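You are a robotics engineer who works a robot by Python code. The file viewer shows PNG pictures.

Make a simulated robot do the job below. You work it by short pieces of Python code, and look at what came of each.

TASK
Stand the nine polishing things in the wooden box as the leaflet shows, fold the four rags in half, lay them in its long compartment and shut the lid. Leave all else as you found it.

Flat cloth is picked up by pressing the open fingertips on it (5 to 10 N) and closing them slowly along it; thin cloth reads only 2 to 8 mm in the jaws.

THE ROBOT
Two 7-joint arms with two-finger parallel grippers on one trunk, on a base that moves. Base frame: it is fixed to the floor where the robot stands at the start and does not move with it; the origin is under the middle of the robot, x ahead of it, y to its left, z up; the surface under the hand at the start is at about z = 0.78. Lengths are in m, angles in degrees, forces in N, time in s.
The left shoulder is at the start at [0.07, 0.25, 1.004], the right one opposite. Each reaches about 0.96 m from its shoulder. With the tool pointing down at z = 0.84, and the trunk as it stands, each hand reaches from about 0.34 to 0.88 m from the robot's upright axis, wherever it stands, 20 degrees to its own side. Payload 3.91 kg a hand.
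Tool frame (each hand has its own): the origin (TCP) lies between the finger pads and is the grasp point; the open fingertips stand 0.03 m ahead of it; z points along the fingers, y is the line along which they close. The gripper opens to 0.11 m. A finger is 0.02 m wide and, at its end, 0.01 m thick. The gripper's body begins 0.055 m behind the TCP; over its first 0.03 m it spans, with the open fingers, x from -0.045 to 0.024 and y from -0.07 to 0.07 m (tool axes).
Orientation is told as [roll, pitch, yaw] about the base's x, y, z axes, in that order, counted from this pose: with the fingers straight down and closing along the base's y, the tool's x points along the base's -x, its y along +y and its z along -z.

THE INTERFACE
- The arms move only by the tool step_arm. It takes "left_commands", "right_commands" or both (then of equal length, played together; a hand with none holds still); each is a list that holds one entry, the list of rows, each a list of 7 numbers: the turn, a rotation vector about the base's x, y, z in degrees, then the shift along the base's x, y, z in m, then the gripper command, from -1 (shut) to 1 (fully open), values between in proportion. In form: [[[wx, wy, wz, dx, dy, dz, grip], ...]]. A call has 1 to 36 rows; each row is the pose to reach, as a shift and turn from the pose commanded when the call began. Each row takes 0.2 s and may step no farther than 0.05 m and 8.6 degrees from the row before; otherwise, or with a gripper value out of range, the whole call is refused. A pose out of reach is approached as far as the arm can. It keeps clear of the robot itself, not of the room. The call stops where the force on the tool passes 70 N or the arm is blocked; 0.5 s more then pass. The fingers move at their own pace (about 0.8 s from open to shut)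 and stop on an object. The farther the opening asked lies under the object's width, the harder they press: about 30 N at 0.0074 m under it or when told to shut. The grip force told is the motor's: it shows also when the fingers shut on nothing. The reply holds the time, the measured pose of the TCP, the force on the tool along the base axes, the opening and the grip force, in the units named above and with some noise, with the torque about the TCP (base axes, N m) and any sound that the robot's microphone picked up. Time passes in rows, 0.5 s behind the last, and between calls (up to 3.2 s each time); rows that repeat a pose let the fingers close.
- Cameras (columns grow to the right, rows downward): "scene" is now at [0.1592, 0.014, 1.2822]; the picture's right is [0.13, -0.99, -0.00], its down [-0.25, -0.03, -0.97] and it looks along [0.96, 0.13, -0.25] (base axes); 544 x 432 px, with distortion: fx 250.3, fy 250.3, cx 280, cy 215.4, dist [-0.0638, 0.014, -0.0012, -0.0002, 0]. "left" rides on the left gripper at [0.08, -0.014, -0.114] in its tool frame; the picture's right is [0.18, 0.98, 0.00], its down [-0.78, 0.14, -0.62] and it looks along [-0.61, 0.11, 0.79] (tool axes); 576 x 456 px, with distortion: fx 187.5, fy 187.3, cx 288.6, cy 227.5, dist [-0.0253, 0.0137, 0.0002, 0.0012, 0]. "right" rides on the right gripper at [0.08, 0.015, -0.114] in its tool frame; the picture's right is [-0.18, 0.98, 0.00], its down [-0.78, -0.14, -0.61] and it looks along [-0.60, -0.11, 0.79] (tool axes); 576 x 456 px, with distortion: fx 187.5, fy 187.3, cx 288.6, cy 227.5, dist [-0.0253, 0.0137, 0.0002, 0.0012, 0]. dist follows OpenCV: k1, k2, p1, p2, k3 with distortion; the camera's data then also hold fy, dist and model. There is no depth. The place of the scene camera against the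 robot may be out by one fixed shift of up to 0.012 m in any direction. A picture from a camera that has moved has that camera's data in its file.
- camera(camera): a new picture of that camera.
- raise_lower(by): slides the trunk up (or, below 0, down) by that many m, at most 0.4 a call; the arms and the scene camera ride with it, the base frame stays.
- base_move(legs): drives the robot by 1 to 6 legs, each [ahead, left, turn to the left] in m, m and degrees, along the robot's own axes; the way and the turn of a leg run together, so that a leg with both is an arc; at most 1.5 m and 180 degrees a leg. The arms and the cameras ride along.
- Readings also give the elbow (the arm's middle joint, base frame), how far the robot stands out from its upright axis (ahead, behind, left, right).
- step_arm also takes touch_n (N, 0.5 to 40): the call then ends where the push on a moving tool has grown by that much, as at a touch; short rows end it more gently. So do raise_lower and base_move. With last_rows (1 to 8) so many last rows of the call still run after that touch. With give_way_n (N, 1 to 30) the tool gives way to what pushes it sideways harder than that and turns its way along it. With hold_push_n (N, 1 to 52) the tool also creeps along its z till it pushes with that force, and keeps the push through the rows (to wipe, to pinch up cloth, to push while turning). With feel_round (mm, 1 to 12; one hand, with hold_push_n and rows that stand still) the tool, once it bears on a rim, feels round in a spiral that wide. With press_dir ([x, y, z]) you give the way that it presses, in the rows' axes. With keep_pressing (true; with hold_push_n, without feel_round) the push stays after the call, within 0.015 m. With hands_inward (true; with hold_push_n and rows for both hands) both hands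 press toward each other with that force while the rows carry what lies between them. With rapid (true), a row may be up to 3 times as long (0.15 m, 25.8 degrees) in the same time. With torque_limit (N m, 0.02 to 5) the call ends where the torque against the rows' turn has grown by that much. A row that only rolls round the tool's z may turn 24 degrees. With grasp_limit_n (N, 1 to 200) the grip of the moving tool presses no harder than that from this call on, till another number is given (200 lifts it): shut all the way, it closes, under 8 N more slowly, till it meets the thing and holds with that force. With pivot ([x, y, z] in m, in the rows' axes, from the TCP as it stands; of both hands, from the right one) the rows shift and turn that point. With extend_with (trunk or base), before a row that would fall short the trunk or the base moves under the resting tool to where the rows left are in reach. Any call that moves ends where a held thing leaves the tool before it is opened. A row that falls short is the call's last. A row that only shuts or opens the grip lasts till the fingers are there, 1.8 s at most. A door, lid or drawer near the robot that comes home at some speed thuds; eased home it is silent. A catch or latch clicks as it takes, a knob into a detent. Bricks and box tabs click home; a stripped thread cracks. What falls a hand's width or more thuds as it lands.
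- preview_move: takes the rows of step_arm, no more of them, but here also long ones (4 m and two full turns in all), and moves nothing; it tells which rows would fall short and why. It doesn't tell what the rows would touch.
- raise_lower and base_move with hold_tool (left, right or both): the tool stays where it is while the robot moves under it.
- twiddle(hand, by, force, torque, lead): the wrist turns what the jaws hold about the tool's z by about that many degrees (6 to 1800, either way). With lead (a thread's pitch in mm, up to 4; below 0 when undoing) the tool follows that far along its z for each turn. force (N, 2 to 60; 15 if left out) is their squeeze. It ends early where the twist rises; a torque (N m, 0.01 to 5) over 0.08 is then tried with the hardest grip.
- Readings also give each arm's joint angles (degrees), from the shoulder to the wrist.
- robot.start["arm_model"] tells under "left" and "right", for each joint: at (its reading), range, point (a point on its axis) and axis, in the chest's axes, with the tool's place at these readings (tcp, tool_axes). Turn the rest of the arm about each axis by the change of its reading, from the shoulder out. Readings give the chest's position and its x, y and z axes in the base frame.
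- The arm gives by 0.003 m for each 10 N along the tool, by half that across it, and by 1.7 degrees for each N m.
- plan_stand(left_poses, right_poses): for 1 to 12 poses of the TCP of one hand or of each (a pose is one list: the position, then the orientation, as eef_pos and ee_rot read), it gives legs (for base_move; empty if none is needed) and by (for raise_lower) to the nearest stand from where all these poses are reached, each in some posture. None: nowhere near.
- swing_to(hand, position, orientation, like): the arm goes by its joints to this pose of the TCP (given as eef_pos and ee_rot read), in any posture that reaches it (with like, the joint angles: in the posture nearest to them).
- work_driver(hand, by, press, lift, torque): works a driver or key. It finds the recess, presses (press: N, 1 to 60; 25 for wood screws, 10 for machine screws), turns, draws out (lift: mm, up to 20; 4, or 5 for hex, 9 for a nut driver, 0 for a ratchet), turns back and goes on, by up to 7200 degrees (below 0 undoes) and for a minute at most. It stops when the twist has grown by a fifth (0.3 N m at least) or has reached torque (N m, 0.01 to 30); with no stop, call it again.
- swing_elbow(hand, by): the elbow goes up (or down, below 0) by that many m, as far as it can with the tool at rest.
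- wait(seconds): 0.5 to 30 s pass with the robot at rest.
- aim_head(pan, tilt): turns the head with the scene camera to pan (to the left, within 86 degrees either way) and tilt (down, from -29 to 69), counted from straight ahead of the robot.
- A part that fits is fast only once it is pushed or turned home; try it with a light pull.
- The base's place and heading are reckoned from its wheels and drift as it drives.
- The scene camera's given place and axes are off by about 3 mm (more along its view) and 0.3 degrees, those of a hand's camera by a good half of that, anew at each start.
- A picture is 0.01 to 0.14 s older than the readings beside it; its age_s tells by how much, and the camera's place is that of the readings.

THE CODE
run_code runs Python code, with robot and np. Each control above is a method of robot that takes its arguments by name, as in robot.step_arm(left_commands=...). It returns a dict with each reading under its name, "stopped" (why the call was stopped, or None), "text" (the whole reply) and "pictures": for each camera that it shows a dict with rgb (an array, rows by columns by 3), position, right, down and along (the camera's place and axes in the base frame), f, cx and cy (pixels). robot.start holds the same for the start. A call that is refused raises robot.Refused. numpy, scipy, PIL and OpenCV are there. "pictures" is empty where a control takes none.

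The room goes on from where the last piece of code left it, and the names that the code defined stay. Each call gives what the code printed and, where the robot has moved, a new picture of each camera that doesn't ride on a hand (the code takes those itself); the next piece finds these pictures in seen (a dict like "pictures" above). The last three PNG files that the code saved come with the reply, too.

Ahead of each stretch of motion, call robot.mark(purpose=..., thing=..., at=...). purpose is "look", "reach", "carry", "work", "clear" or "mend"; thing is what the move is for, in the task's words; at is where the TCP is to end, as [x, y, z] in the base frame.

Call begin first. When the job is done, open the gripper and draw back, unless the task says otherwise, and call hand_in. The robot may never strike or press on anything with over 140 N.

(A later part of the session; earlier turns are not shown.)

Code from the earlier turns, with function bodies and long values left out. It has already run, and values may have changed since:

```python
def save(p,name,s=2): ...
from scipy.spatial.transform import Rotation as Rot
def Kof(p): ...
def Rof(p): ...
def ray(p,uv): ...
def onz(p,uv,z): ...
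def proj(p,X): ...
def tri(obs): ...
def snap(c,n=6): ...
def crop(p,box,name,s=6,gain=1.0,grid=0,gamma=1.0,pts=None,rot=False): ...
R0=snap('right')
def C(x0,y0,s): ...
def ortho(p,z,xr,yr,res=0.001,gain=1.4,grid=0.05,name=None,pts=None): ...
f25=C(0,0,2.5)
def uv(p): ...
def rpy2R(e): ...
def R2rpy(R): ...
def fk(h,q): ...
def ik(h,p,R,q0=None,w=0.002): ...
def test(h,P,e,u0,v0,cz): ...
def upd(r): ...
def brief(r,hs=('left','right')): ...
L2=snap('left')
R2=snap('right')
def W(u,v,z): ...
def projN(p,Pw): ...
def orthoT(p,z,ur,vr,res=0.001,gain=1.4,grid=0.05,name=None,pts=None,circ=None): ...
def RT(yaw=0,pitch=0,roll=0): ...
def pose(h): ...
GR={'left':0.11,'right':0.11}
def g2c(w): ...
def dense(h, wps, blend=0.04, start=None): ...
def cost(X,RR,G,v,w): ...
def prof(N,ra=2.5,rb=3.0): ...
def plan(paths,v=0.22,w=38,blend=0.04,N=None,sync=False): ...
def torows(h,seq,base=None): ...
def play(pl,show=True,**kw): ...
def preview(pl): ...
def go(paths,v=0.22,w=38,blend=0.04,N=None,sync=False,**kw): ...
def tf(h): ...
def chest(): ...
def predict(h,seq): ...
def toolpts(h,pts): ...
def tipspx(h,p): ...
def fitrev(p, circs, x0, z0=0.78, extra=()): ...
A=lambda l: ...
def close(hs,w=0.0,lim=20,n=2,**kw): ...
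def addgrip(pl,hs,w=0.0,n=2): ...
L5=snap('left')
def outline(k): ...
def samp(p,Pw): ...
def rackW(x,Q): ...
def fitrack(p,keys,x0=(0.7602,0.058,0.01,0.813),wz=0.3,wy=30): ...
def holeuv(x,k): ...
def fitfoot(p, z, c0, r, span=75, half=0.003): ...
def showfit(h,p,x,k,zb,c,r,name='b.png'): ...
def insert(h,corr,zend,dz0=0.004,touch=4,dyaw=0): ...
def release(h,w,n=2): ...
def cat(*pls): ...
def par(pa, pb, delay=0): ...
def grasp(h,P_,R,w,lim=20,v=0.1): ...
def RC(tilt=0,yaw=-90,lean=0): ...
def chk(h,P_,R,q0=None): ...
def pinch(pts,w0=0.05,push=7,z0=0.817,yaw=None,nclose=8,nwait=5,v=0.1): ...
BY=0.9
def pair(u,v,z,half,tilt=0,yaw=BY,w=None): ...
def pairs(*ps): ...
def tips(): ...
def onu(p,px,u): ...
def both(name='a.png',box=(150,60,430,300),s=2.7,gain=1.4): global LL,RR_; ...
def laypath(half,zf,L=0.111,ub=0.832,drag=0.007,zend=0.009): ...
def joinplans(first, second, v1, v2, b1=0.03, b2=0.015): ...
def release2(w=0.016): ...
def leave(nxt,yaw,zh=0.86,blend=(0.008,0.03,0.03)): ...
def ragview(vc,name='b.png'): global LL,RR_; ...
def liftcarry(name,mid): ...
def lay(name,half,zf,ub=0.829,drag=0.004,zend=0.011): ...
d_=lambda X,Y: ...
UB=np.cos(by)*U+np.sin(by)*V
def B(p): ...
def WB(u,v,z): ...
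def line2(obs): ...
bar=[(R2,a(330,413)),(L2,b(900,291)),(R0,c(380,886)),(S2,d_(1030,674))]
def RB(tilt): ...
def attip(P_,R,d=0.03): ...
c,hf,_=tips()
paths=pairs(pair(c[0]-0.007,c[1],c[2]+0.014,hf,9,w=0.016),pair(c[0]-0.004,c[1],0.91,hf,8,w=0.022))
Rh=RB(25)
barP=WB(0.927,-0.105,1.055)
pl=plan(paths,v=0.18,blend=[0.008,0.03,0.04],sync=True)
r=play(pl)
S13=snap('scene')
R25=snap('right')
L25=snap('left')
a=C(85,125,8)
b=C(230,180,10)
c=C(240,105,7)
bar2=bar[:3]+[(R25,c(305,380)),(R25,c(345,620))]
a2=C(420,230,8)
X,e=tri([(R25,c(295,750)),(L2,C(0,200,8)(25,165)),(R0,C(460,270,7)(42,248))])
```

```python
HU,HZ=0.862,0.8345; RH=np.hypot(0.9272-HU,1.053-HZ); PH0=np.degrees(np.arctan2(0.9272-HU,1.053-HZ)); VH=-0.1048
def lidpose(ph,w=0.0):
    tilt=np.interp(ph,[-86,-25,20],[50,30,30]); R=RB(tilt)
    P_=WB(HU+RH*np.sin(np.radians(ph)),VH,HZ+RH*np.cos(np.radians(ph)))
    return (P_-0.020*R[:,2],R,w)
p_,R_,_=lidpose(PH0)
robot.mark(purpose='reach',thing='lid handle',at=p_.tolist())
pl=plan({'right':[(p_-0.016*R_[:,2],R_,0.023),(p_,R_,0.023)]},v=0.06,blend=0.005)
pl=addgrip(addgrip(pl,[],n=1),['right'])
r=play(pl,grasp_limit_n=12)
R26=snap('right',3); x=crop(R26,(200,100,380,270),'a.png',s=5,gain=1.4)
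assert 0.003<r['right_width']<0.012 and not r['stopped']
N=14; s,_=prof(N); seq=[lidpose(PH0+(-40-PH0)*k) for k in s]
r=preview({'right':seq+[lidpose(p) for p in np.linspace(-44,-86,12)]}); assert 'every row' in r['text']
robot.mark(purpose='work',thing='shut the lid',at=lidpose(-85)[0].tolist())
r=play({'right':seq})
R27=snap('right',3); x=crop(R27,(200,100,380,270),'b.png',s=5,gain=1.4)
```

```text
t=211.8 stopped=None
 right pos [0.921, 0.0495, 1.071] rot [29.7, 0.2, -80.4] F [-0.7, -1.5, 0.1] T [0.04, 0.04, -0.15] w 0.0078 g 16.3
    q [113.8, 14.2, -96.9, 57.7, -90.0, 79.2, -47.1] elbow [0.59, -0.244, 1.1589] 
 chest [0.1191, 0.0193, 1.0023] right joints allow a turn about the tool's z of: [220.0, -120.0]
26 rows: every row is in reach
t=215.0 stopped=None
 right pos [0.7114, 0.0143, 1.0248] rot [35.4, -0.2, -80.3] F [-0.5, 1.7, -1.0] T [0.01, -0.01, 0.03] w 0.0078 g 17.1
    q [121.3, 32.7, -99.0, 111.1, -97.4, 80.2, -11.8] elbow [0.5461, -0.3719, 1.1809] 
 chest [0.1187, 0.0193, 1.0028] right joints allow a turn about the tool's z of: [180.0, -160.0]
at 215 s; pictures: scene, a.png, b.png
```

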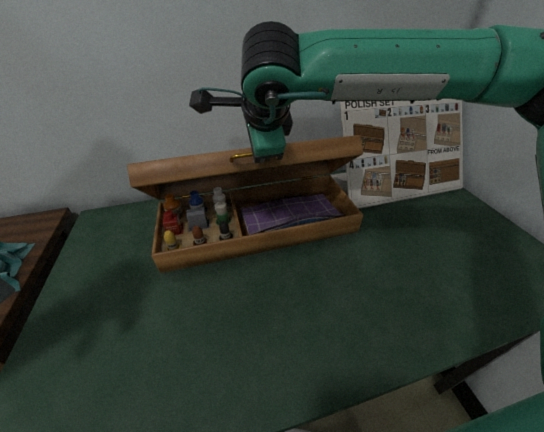

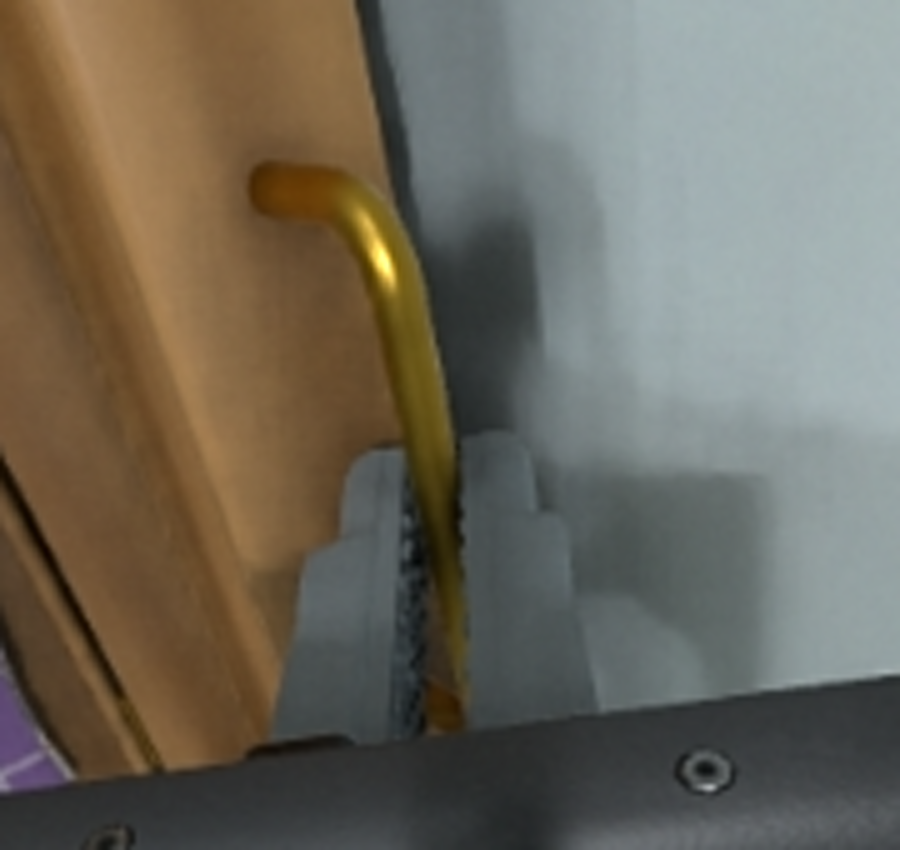

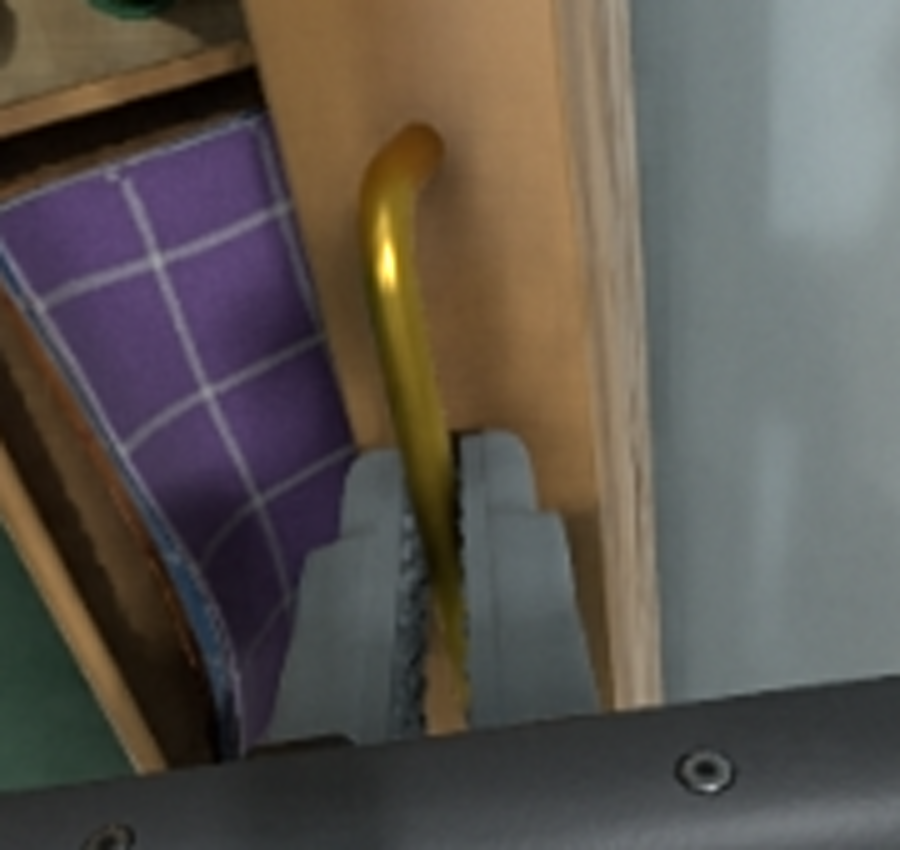

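```python
N=11; s,_=prof(N); seq=[lidpose(-40+(-79+40)*k) for k in s]
r=play({'right':seq})
assert not r['stopped'] and np.linalg.norm(r['right_force'])<10
r=play({'right':[lidpose(p) for p in np.arange(-80,-88.1,-1.0)]},touch_n=5)
p,R=pose('right'); q=B(p+0.02*R[:,2]); print(q,np.degrees(np.arctan2(q[0]-HU,q[2]-HZ)))
R28=snap('right',4); x=crop(R28,(100,0,480,270),'a.png',s=3.5,gain=1.6)
S14=snap('scene'); x=crop(S14,(130,140,400,290),'b.png',s=5,gain=1.9)
```

```text
t=217.7 stopped=None
 right pos [0.6337, 0.0013, 0.8918] rot [47.4, 0.0, -80.2] F [4.2, 4.0, -2.0] T [-0.13, -0.09, 0.17] w 0.0078 g 16.6
    q [113.3, 32.6, -109.6, 134.9, -128.2, 82.1, 17.4] elbow [0.569, -0.3691, 1.1339] 
 chest [0.1193, 0.0198, 1.0025] right joints allow a turn about the tool's z of: [190.0, -220.0]
t=218.6 stopped=stopped in row 2 (right hand): the force on the tool changed by as much as was asked; the commanded pose now lies on the row's line, as far along as the tool got
 right pos [0.6332, 0.0011, 0.89] rot [47.8, 0.0, -79.9] F [1.1, 1.1, -1.8] T [-0.07, -0.04, 0.08] w 0.0078 g 17.0
    q [112.9, 32.6, -109.8, 135.0, -129.1, 82.1, 17.5] elbow [0.5699, -0.369, 1.132] 
 chest [0.1188, 0.0192, 1.0025] right joints allow a turn about the tool's z of: [190.0, -220.0] stopped in row 2 (right hand): the force on the tool changed by as much as was asked; the commanded pose now lies on the row's line, as far along as the tool got
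[ 0.6393 -0.1044  0.8766] -79.3019951805748
at 219 s; pictures: scene, a.png, b.png
```

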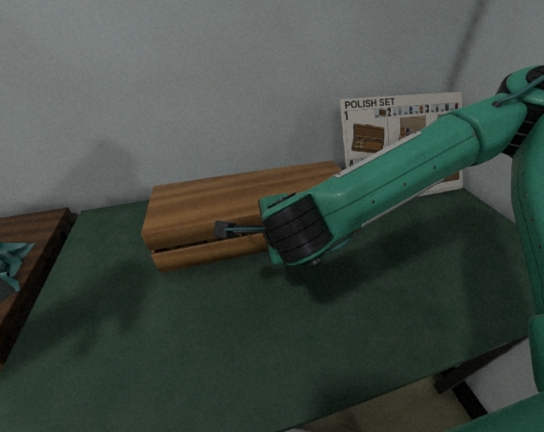

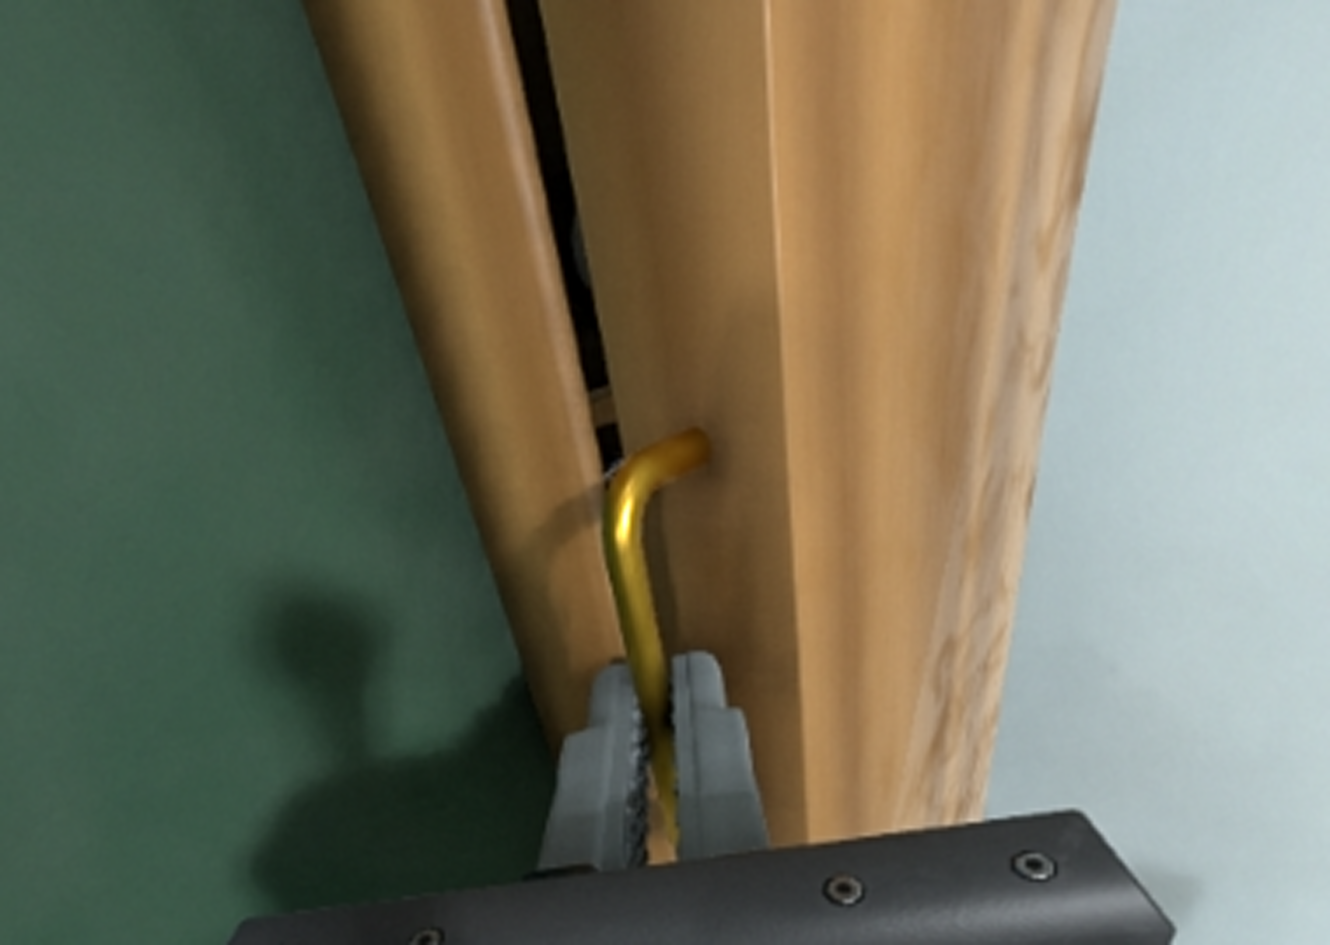

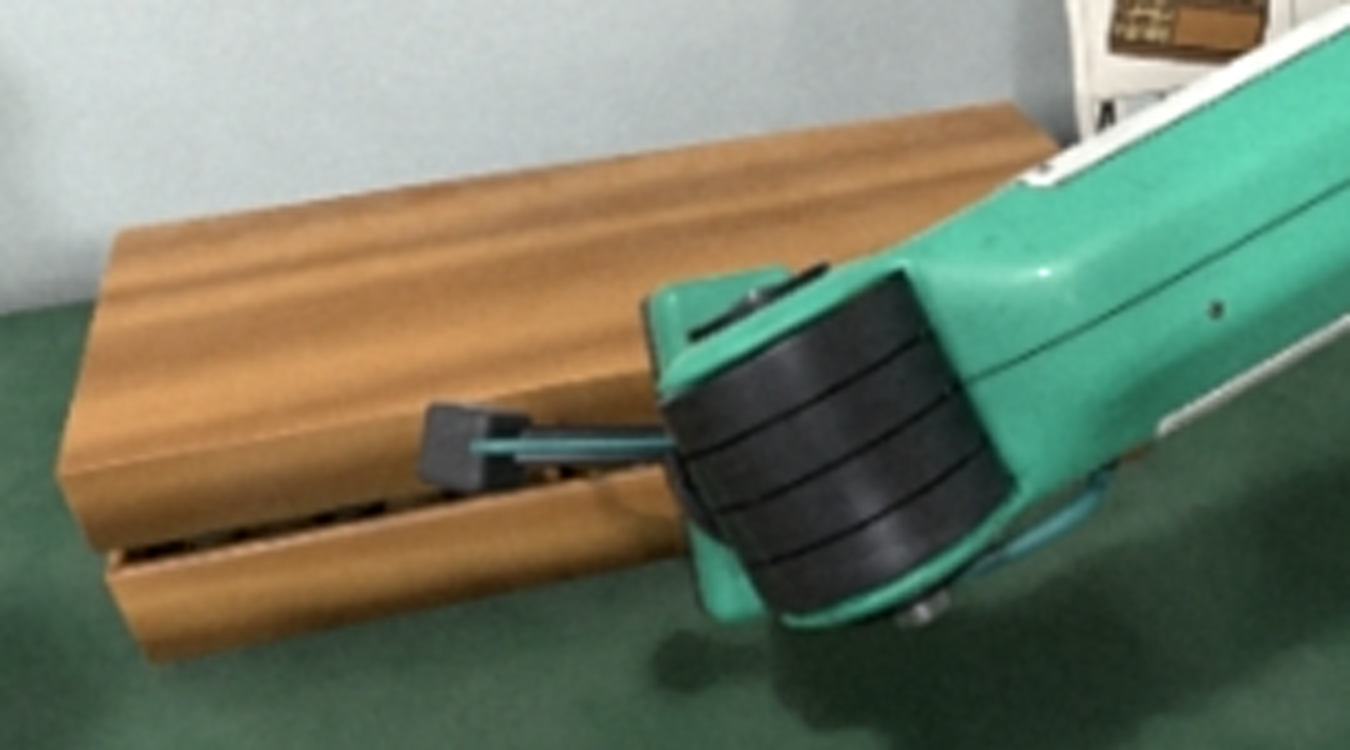

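```python
p,R=pose('right'); ph=-79.3
arc=lambda f:WB(RH*np.sin(np.radians(f)),0,RH*np.cos(np.radians(f)))
seq=[(p+arc(f)-arc(ph),R,0.0) for f in np.arange(-80.2,-87.1,-0.85)]
r=play({'right':seq},touch_n=9)
p,R=pose('right'); q=B(p+0.02*R[:,2]); print(q,np.degrees(np.arctan2(q[0]-HU,q[2]-HZ)))
R29=snap('right',4); x=crop(R29,(100,0,480,270),'a.png',s=3.5,gain=1.6)
S15=snap('scene'); x=crop(S15,(130,140,400,290),'b.png',s=5,gain=1.9)
```

```text
t=220.5 stopped=stopped in row 7 (right hand): the force on the tool changed by as much as was asked; the commanded pose now lies on the row's line, as far along as the tool got
 right pos [0.6312, 0.001, 0.876] rot [48.0, -0.1, -79.9] F [0.6, 0.5, -0.6] T [-0.1, -0.06, 0.02] w 0.0078 g 16.5
    q [111.2, 32.2, -110.7, 135.4, -131.6, 82.7, 18.7] elbow [0.5751, -0.366, 1.122] 
 chest [0.1187, 0.0192, 1.0024] right joints allow a turn about the tool's z of: [190.0, -220.0] stopped in row 7 (right hand): the force on the tool changed by as much as was asked; the commanded pose now lies on the row's line, as far along as the tool got
[ 0.6374 -0.1042  0.8626] -82.86464629130569
at 220 s; pictures: scene, a.png, b.png
```

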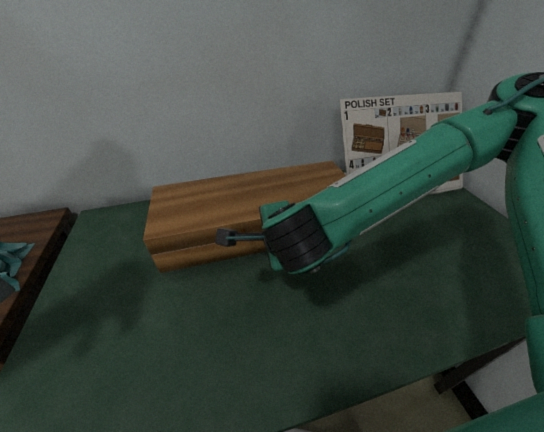

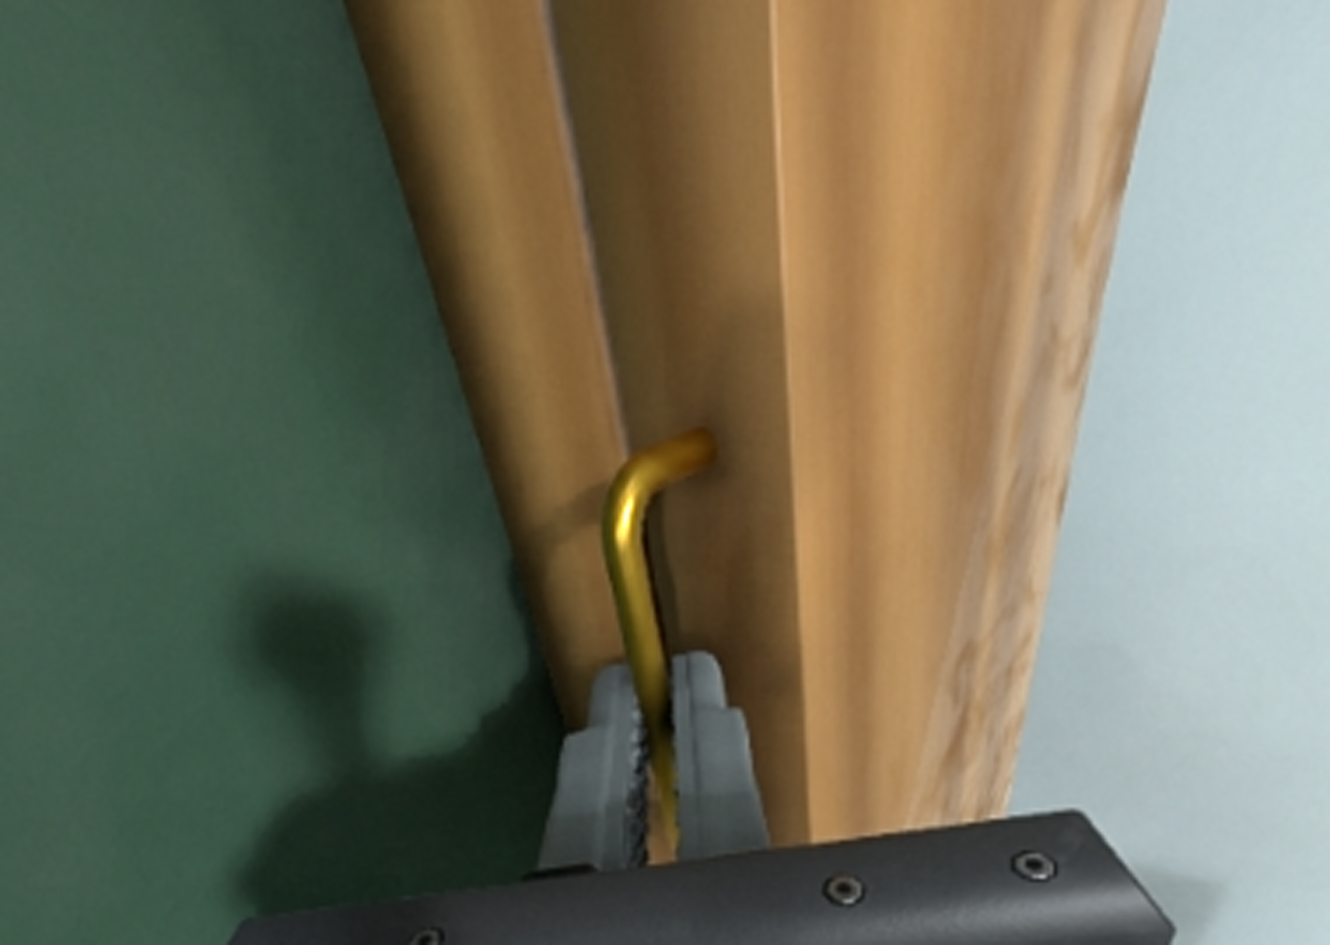

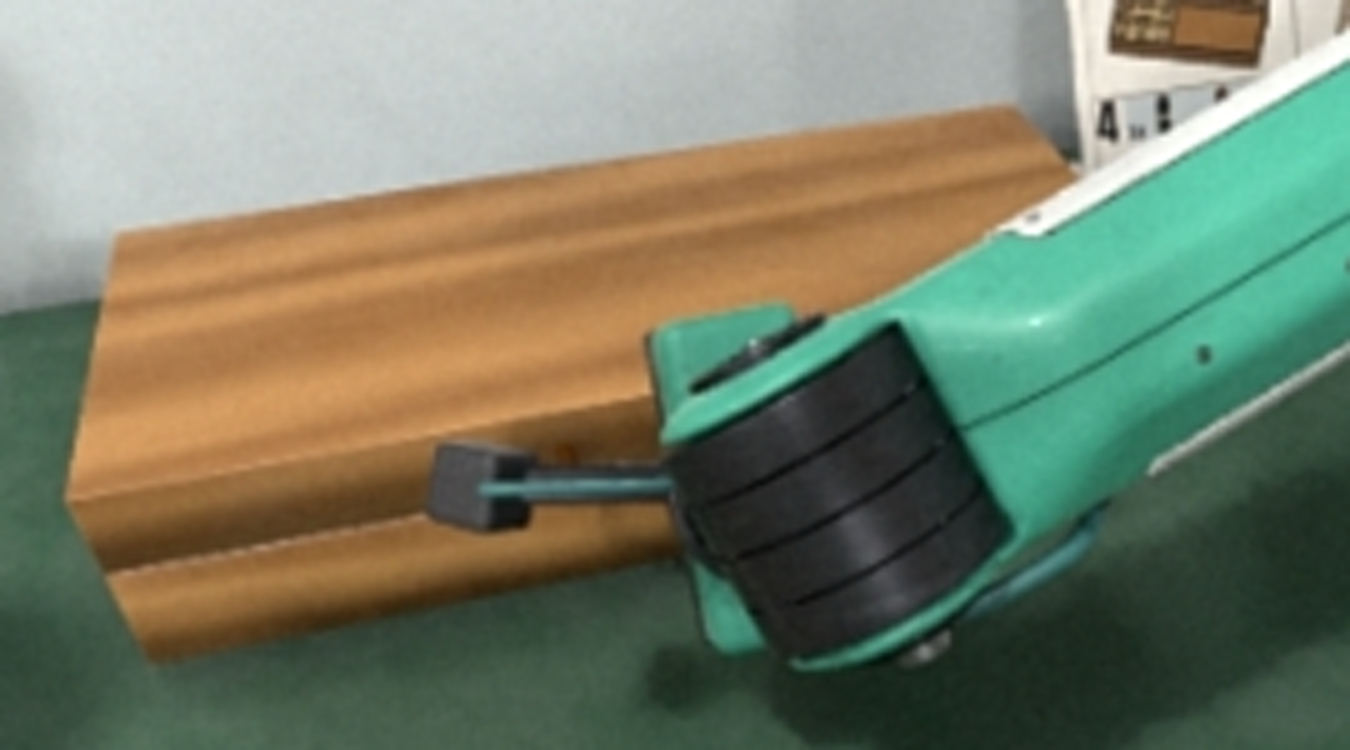

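```python
p,R=pose('right')
GR['right']=0.018
pl=plan({'right':[(p-0.035*R[:,2],R,0.02),(W(0.56,-0.22,0.96),RC(25,-70),0.08),(W(0.55,-0.34,1.02),RC(5,-35),0.11)]},v=0.16,blend=[0.015,0.04])
r=preview(pl); assert 'every row' in r['text']
robot.mark(purpose='clear',thing='lid handle',at=W(0.55,-0.34,1.02).tolist())
release('right',0.018)
r=play(pl)
S16=snap('scene',10); crop(S16,(130,140,400,290),'b.png',s=5,gain=1.9,grid=10)
R30=snap('right',6); x=crop(R30,(0,0,576,300),'a.png',s=2.5,gain=1.4)
```

```text
14 rows: every row is in reach
t=225.3 stopped=None
 right pos [0.5953, -0.2523, 1.0198] rot [2.9, -4.2, -26.7] F [0.1, 0.3, 0.1] T [-0.05, 0.01, 0.0] w 0.1088 g 0.1
    q [130.6, 69.1, -101.1, 121.5, -67.7, 102.2, -91.3] elbow [0.399, -0.5629, 1.1051] 
 chest [0.1183, 0.0184, 1.0025] right joints allow a turn about the tool's z of: [270.0, -80.0]
at 225 s; pictures: scene, b.png, a.png
```

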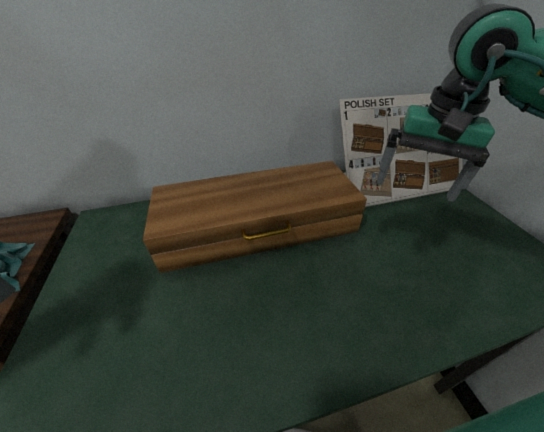

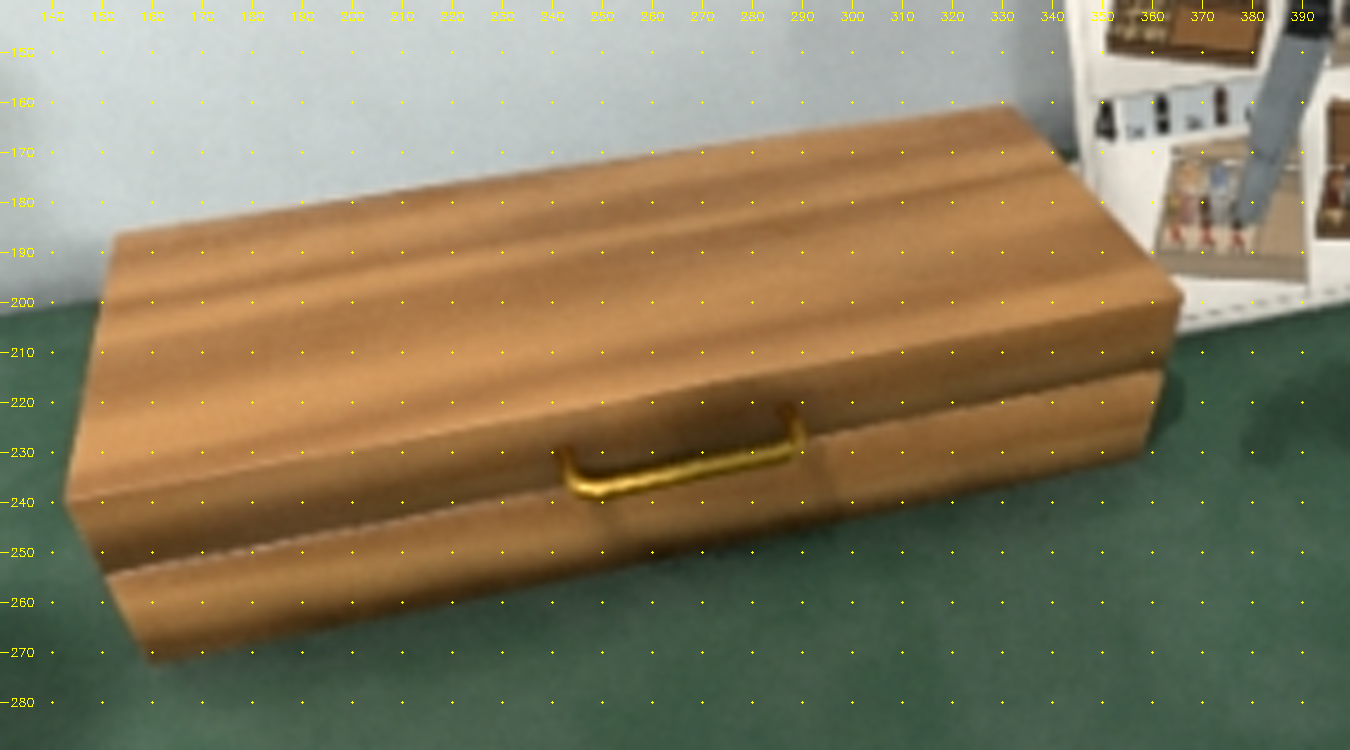

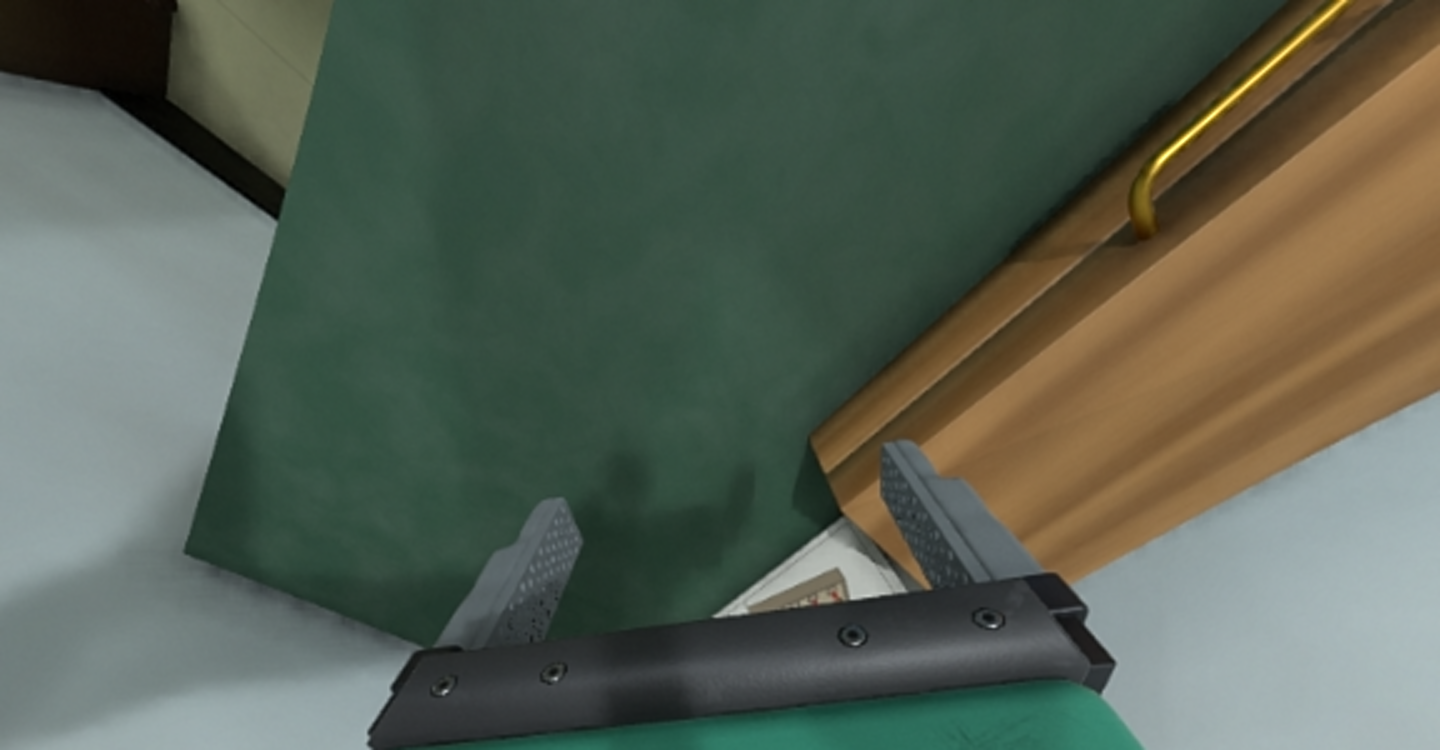

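```python
b=C(130,140,5)
print('bottom now',[B(onz(S16,b(*q),0.78)) for q in [(150,665),(1140,455)]])
b0=C(130,80,5)
print('bottom before',[B(onz(S13,b0(*q),0.78)) for q in [(152,963),(1143,753)]])
def onub(p,px,u):
    d=ray(p,px)[0];o=np.array(p['position']); t=(u-o@UB)/(d@UB); return B(o+t*d)
uf=B(onz(S16,b(150,665),0.78))[0]
print('front top',[onub(S16,b(*q),uf) for q in [(65,500),(1185,297)]])
print('seam',[onub(S16,b(*q),uf) for q in [(107,576),(1164,370)]])
print('back top',[onub(S16,b(*q),uf+0.197) for q in [(114,234),(1012,104)]])
```

```text
bottom now [array([0.6631, 0.1376, 0.78  ]), array([ 0.6635, -0.3591,  0.78  ])]
bottom before [array([0.6642, 0.1373, 0.78  ]), array([ 0.6651, -0.3603,  0.78  ])]
front top [array([0.6631, 0.138 , 0.8861]), array([ 0.6631, -0.3598,  0.884 ])]
seam [array([0.6631, 0.1367, 0.8403]), array([ 0.6631, -0.3592,  0.8389])]
back top [array([0.8601, 0.1383, 0.8863]), array([ 0.8601, -0.3616,  0.8857])]
at 225 s; pictures: none, as the robot has not moved
```

Request:
hand_in()

```text
Handed in.
```

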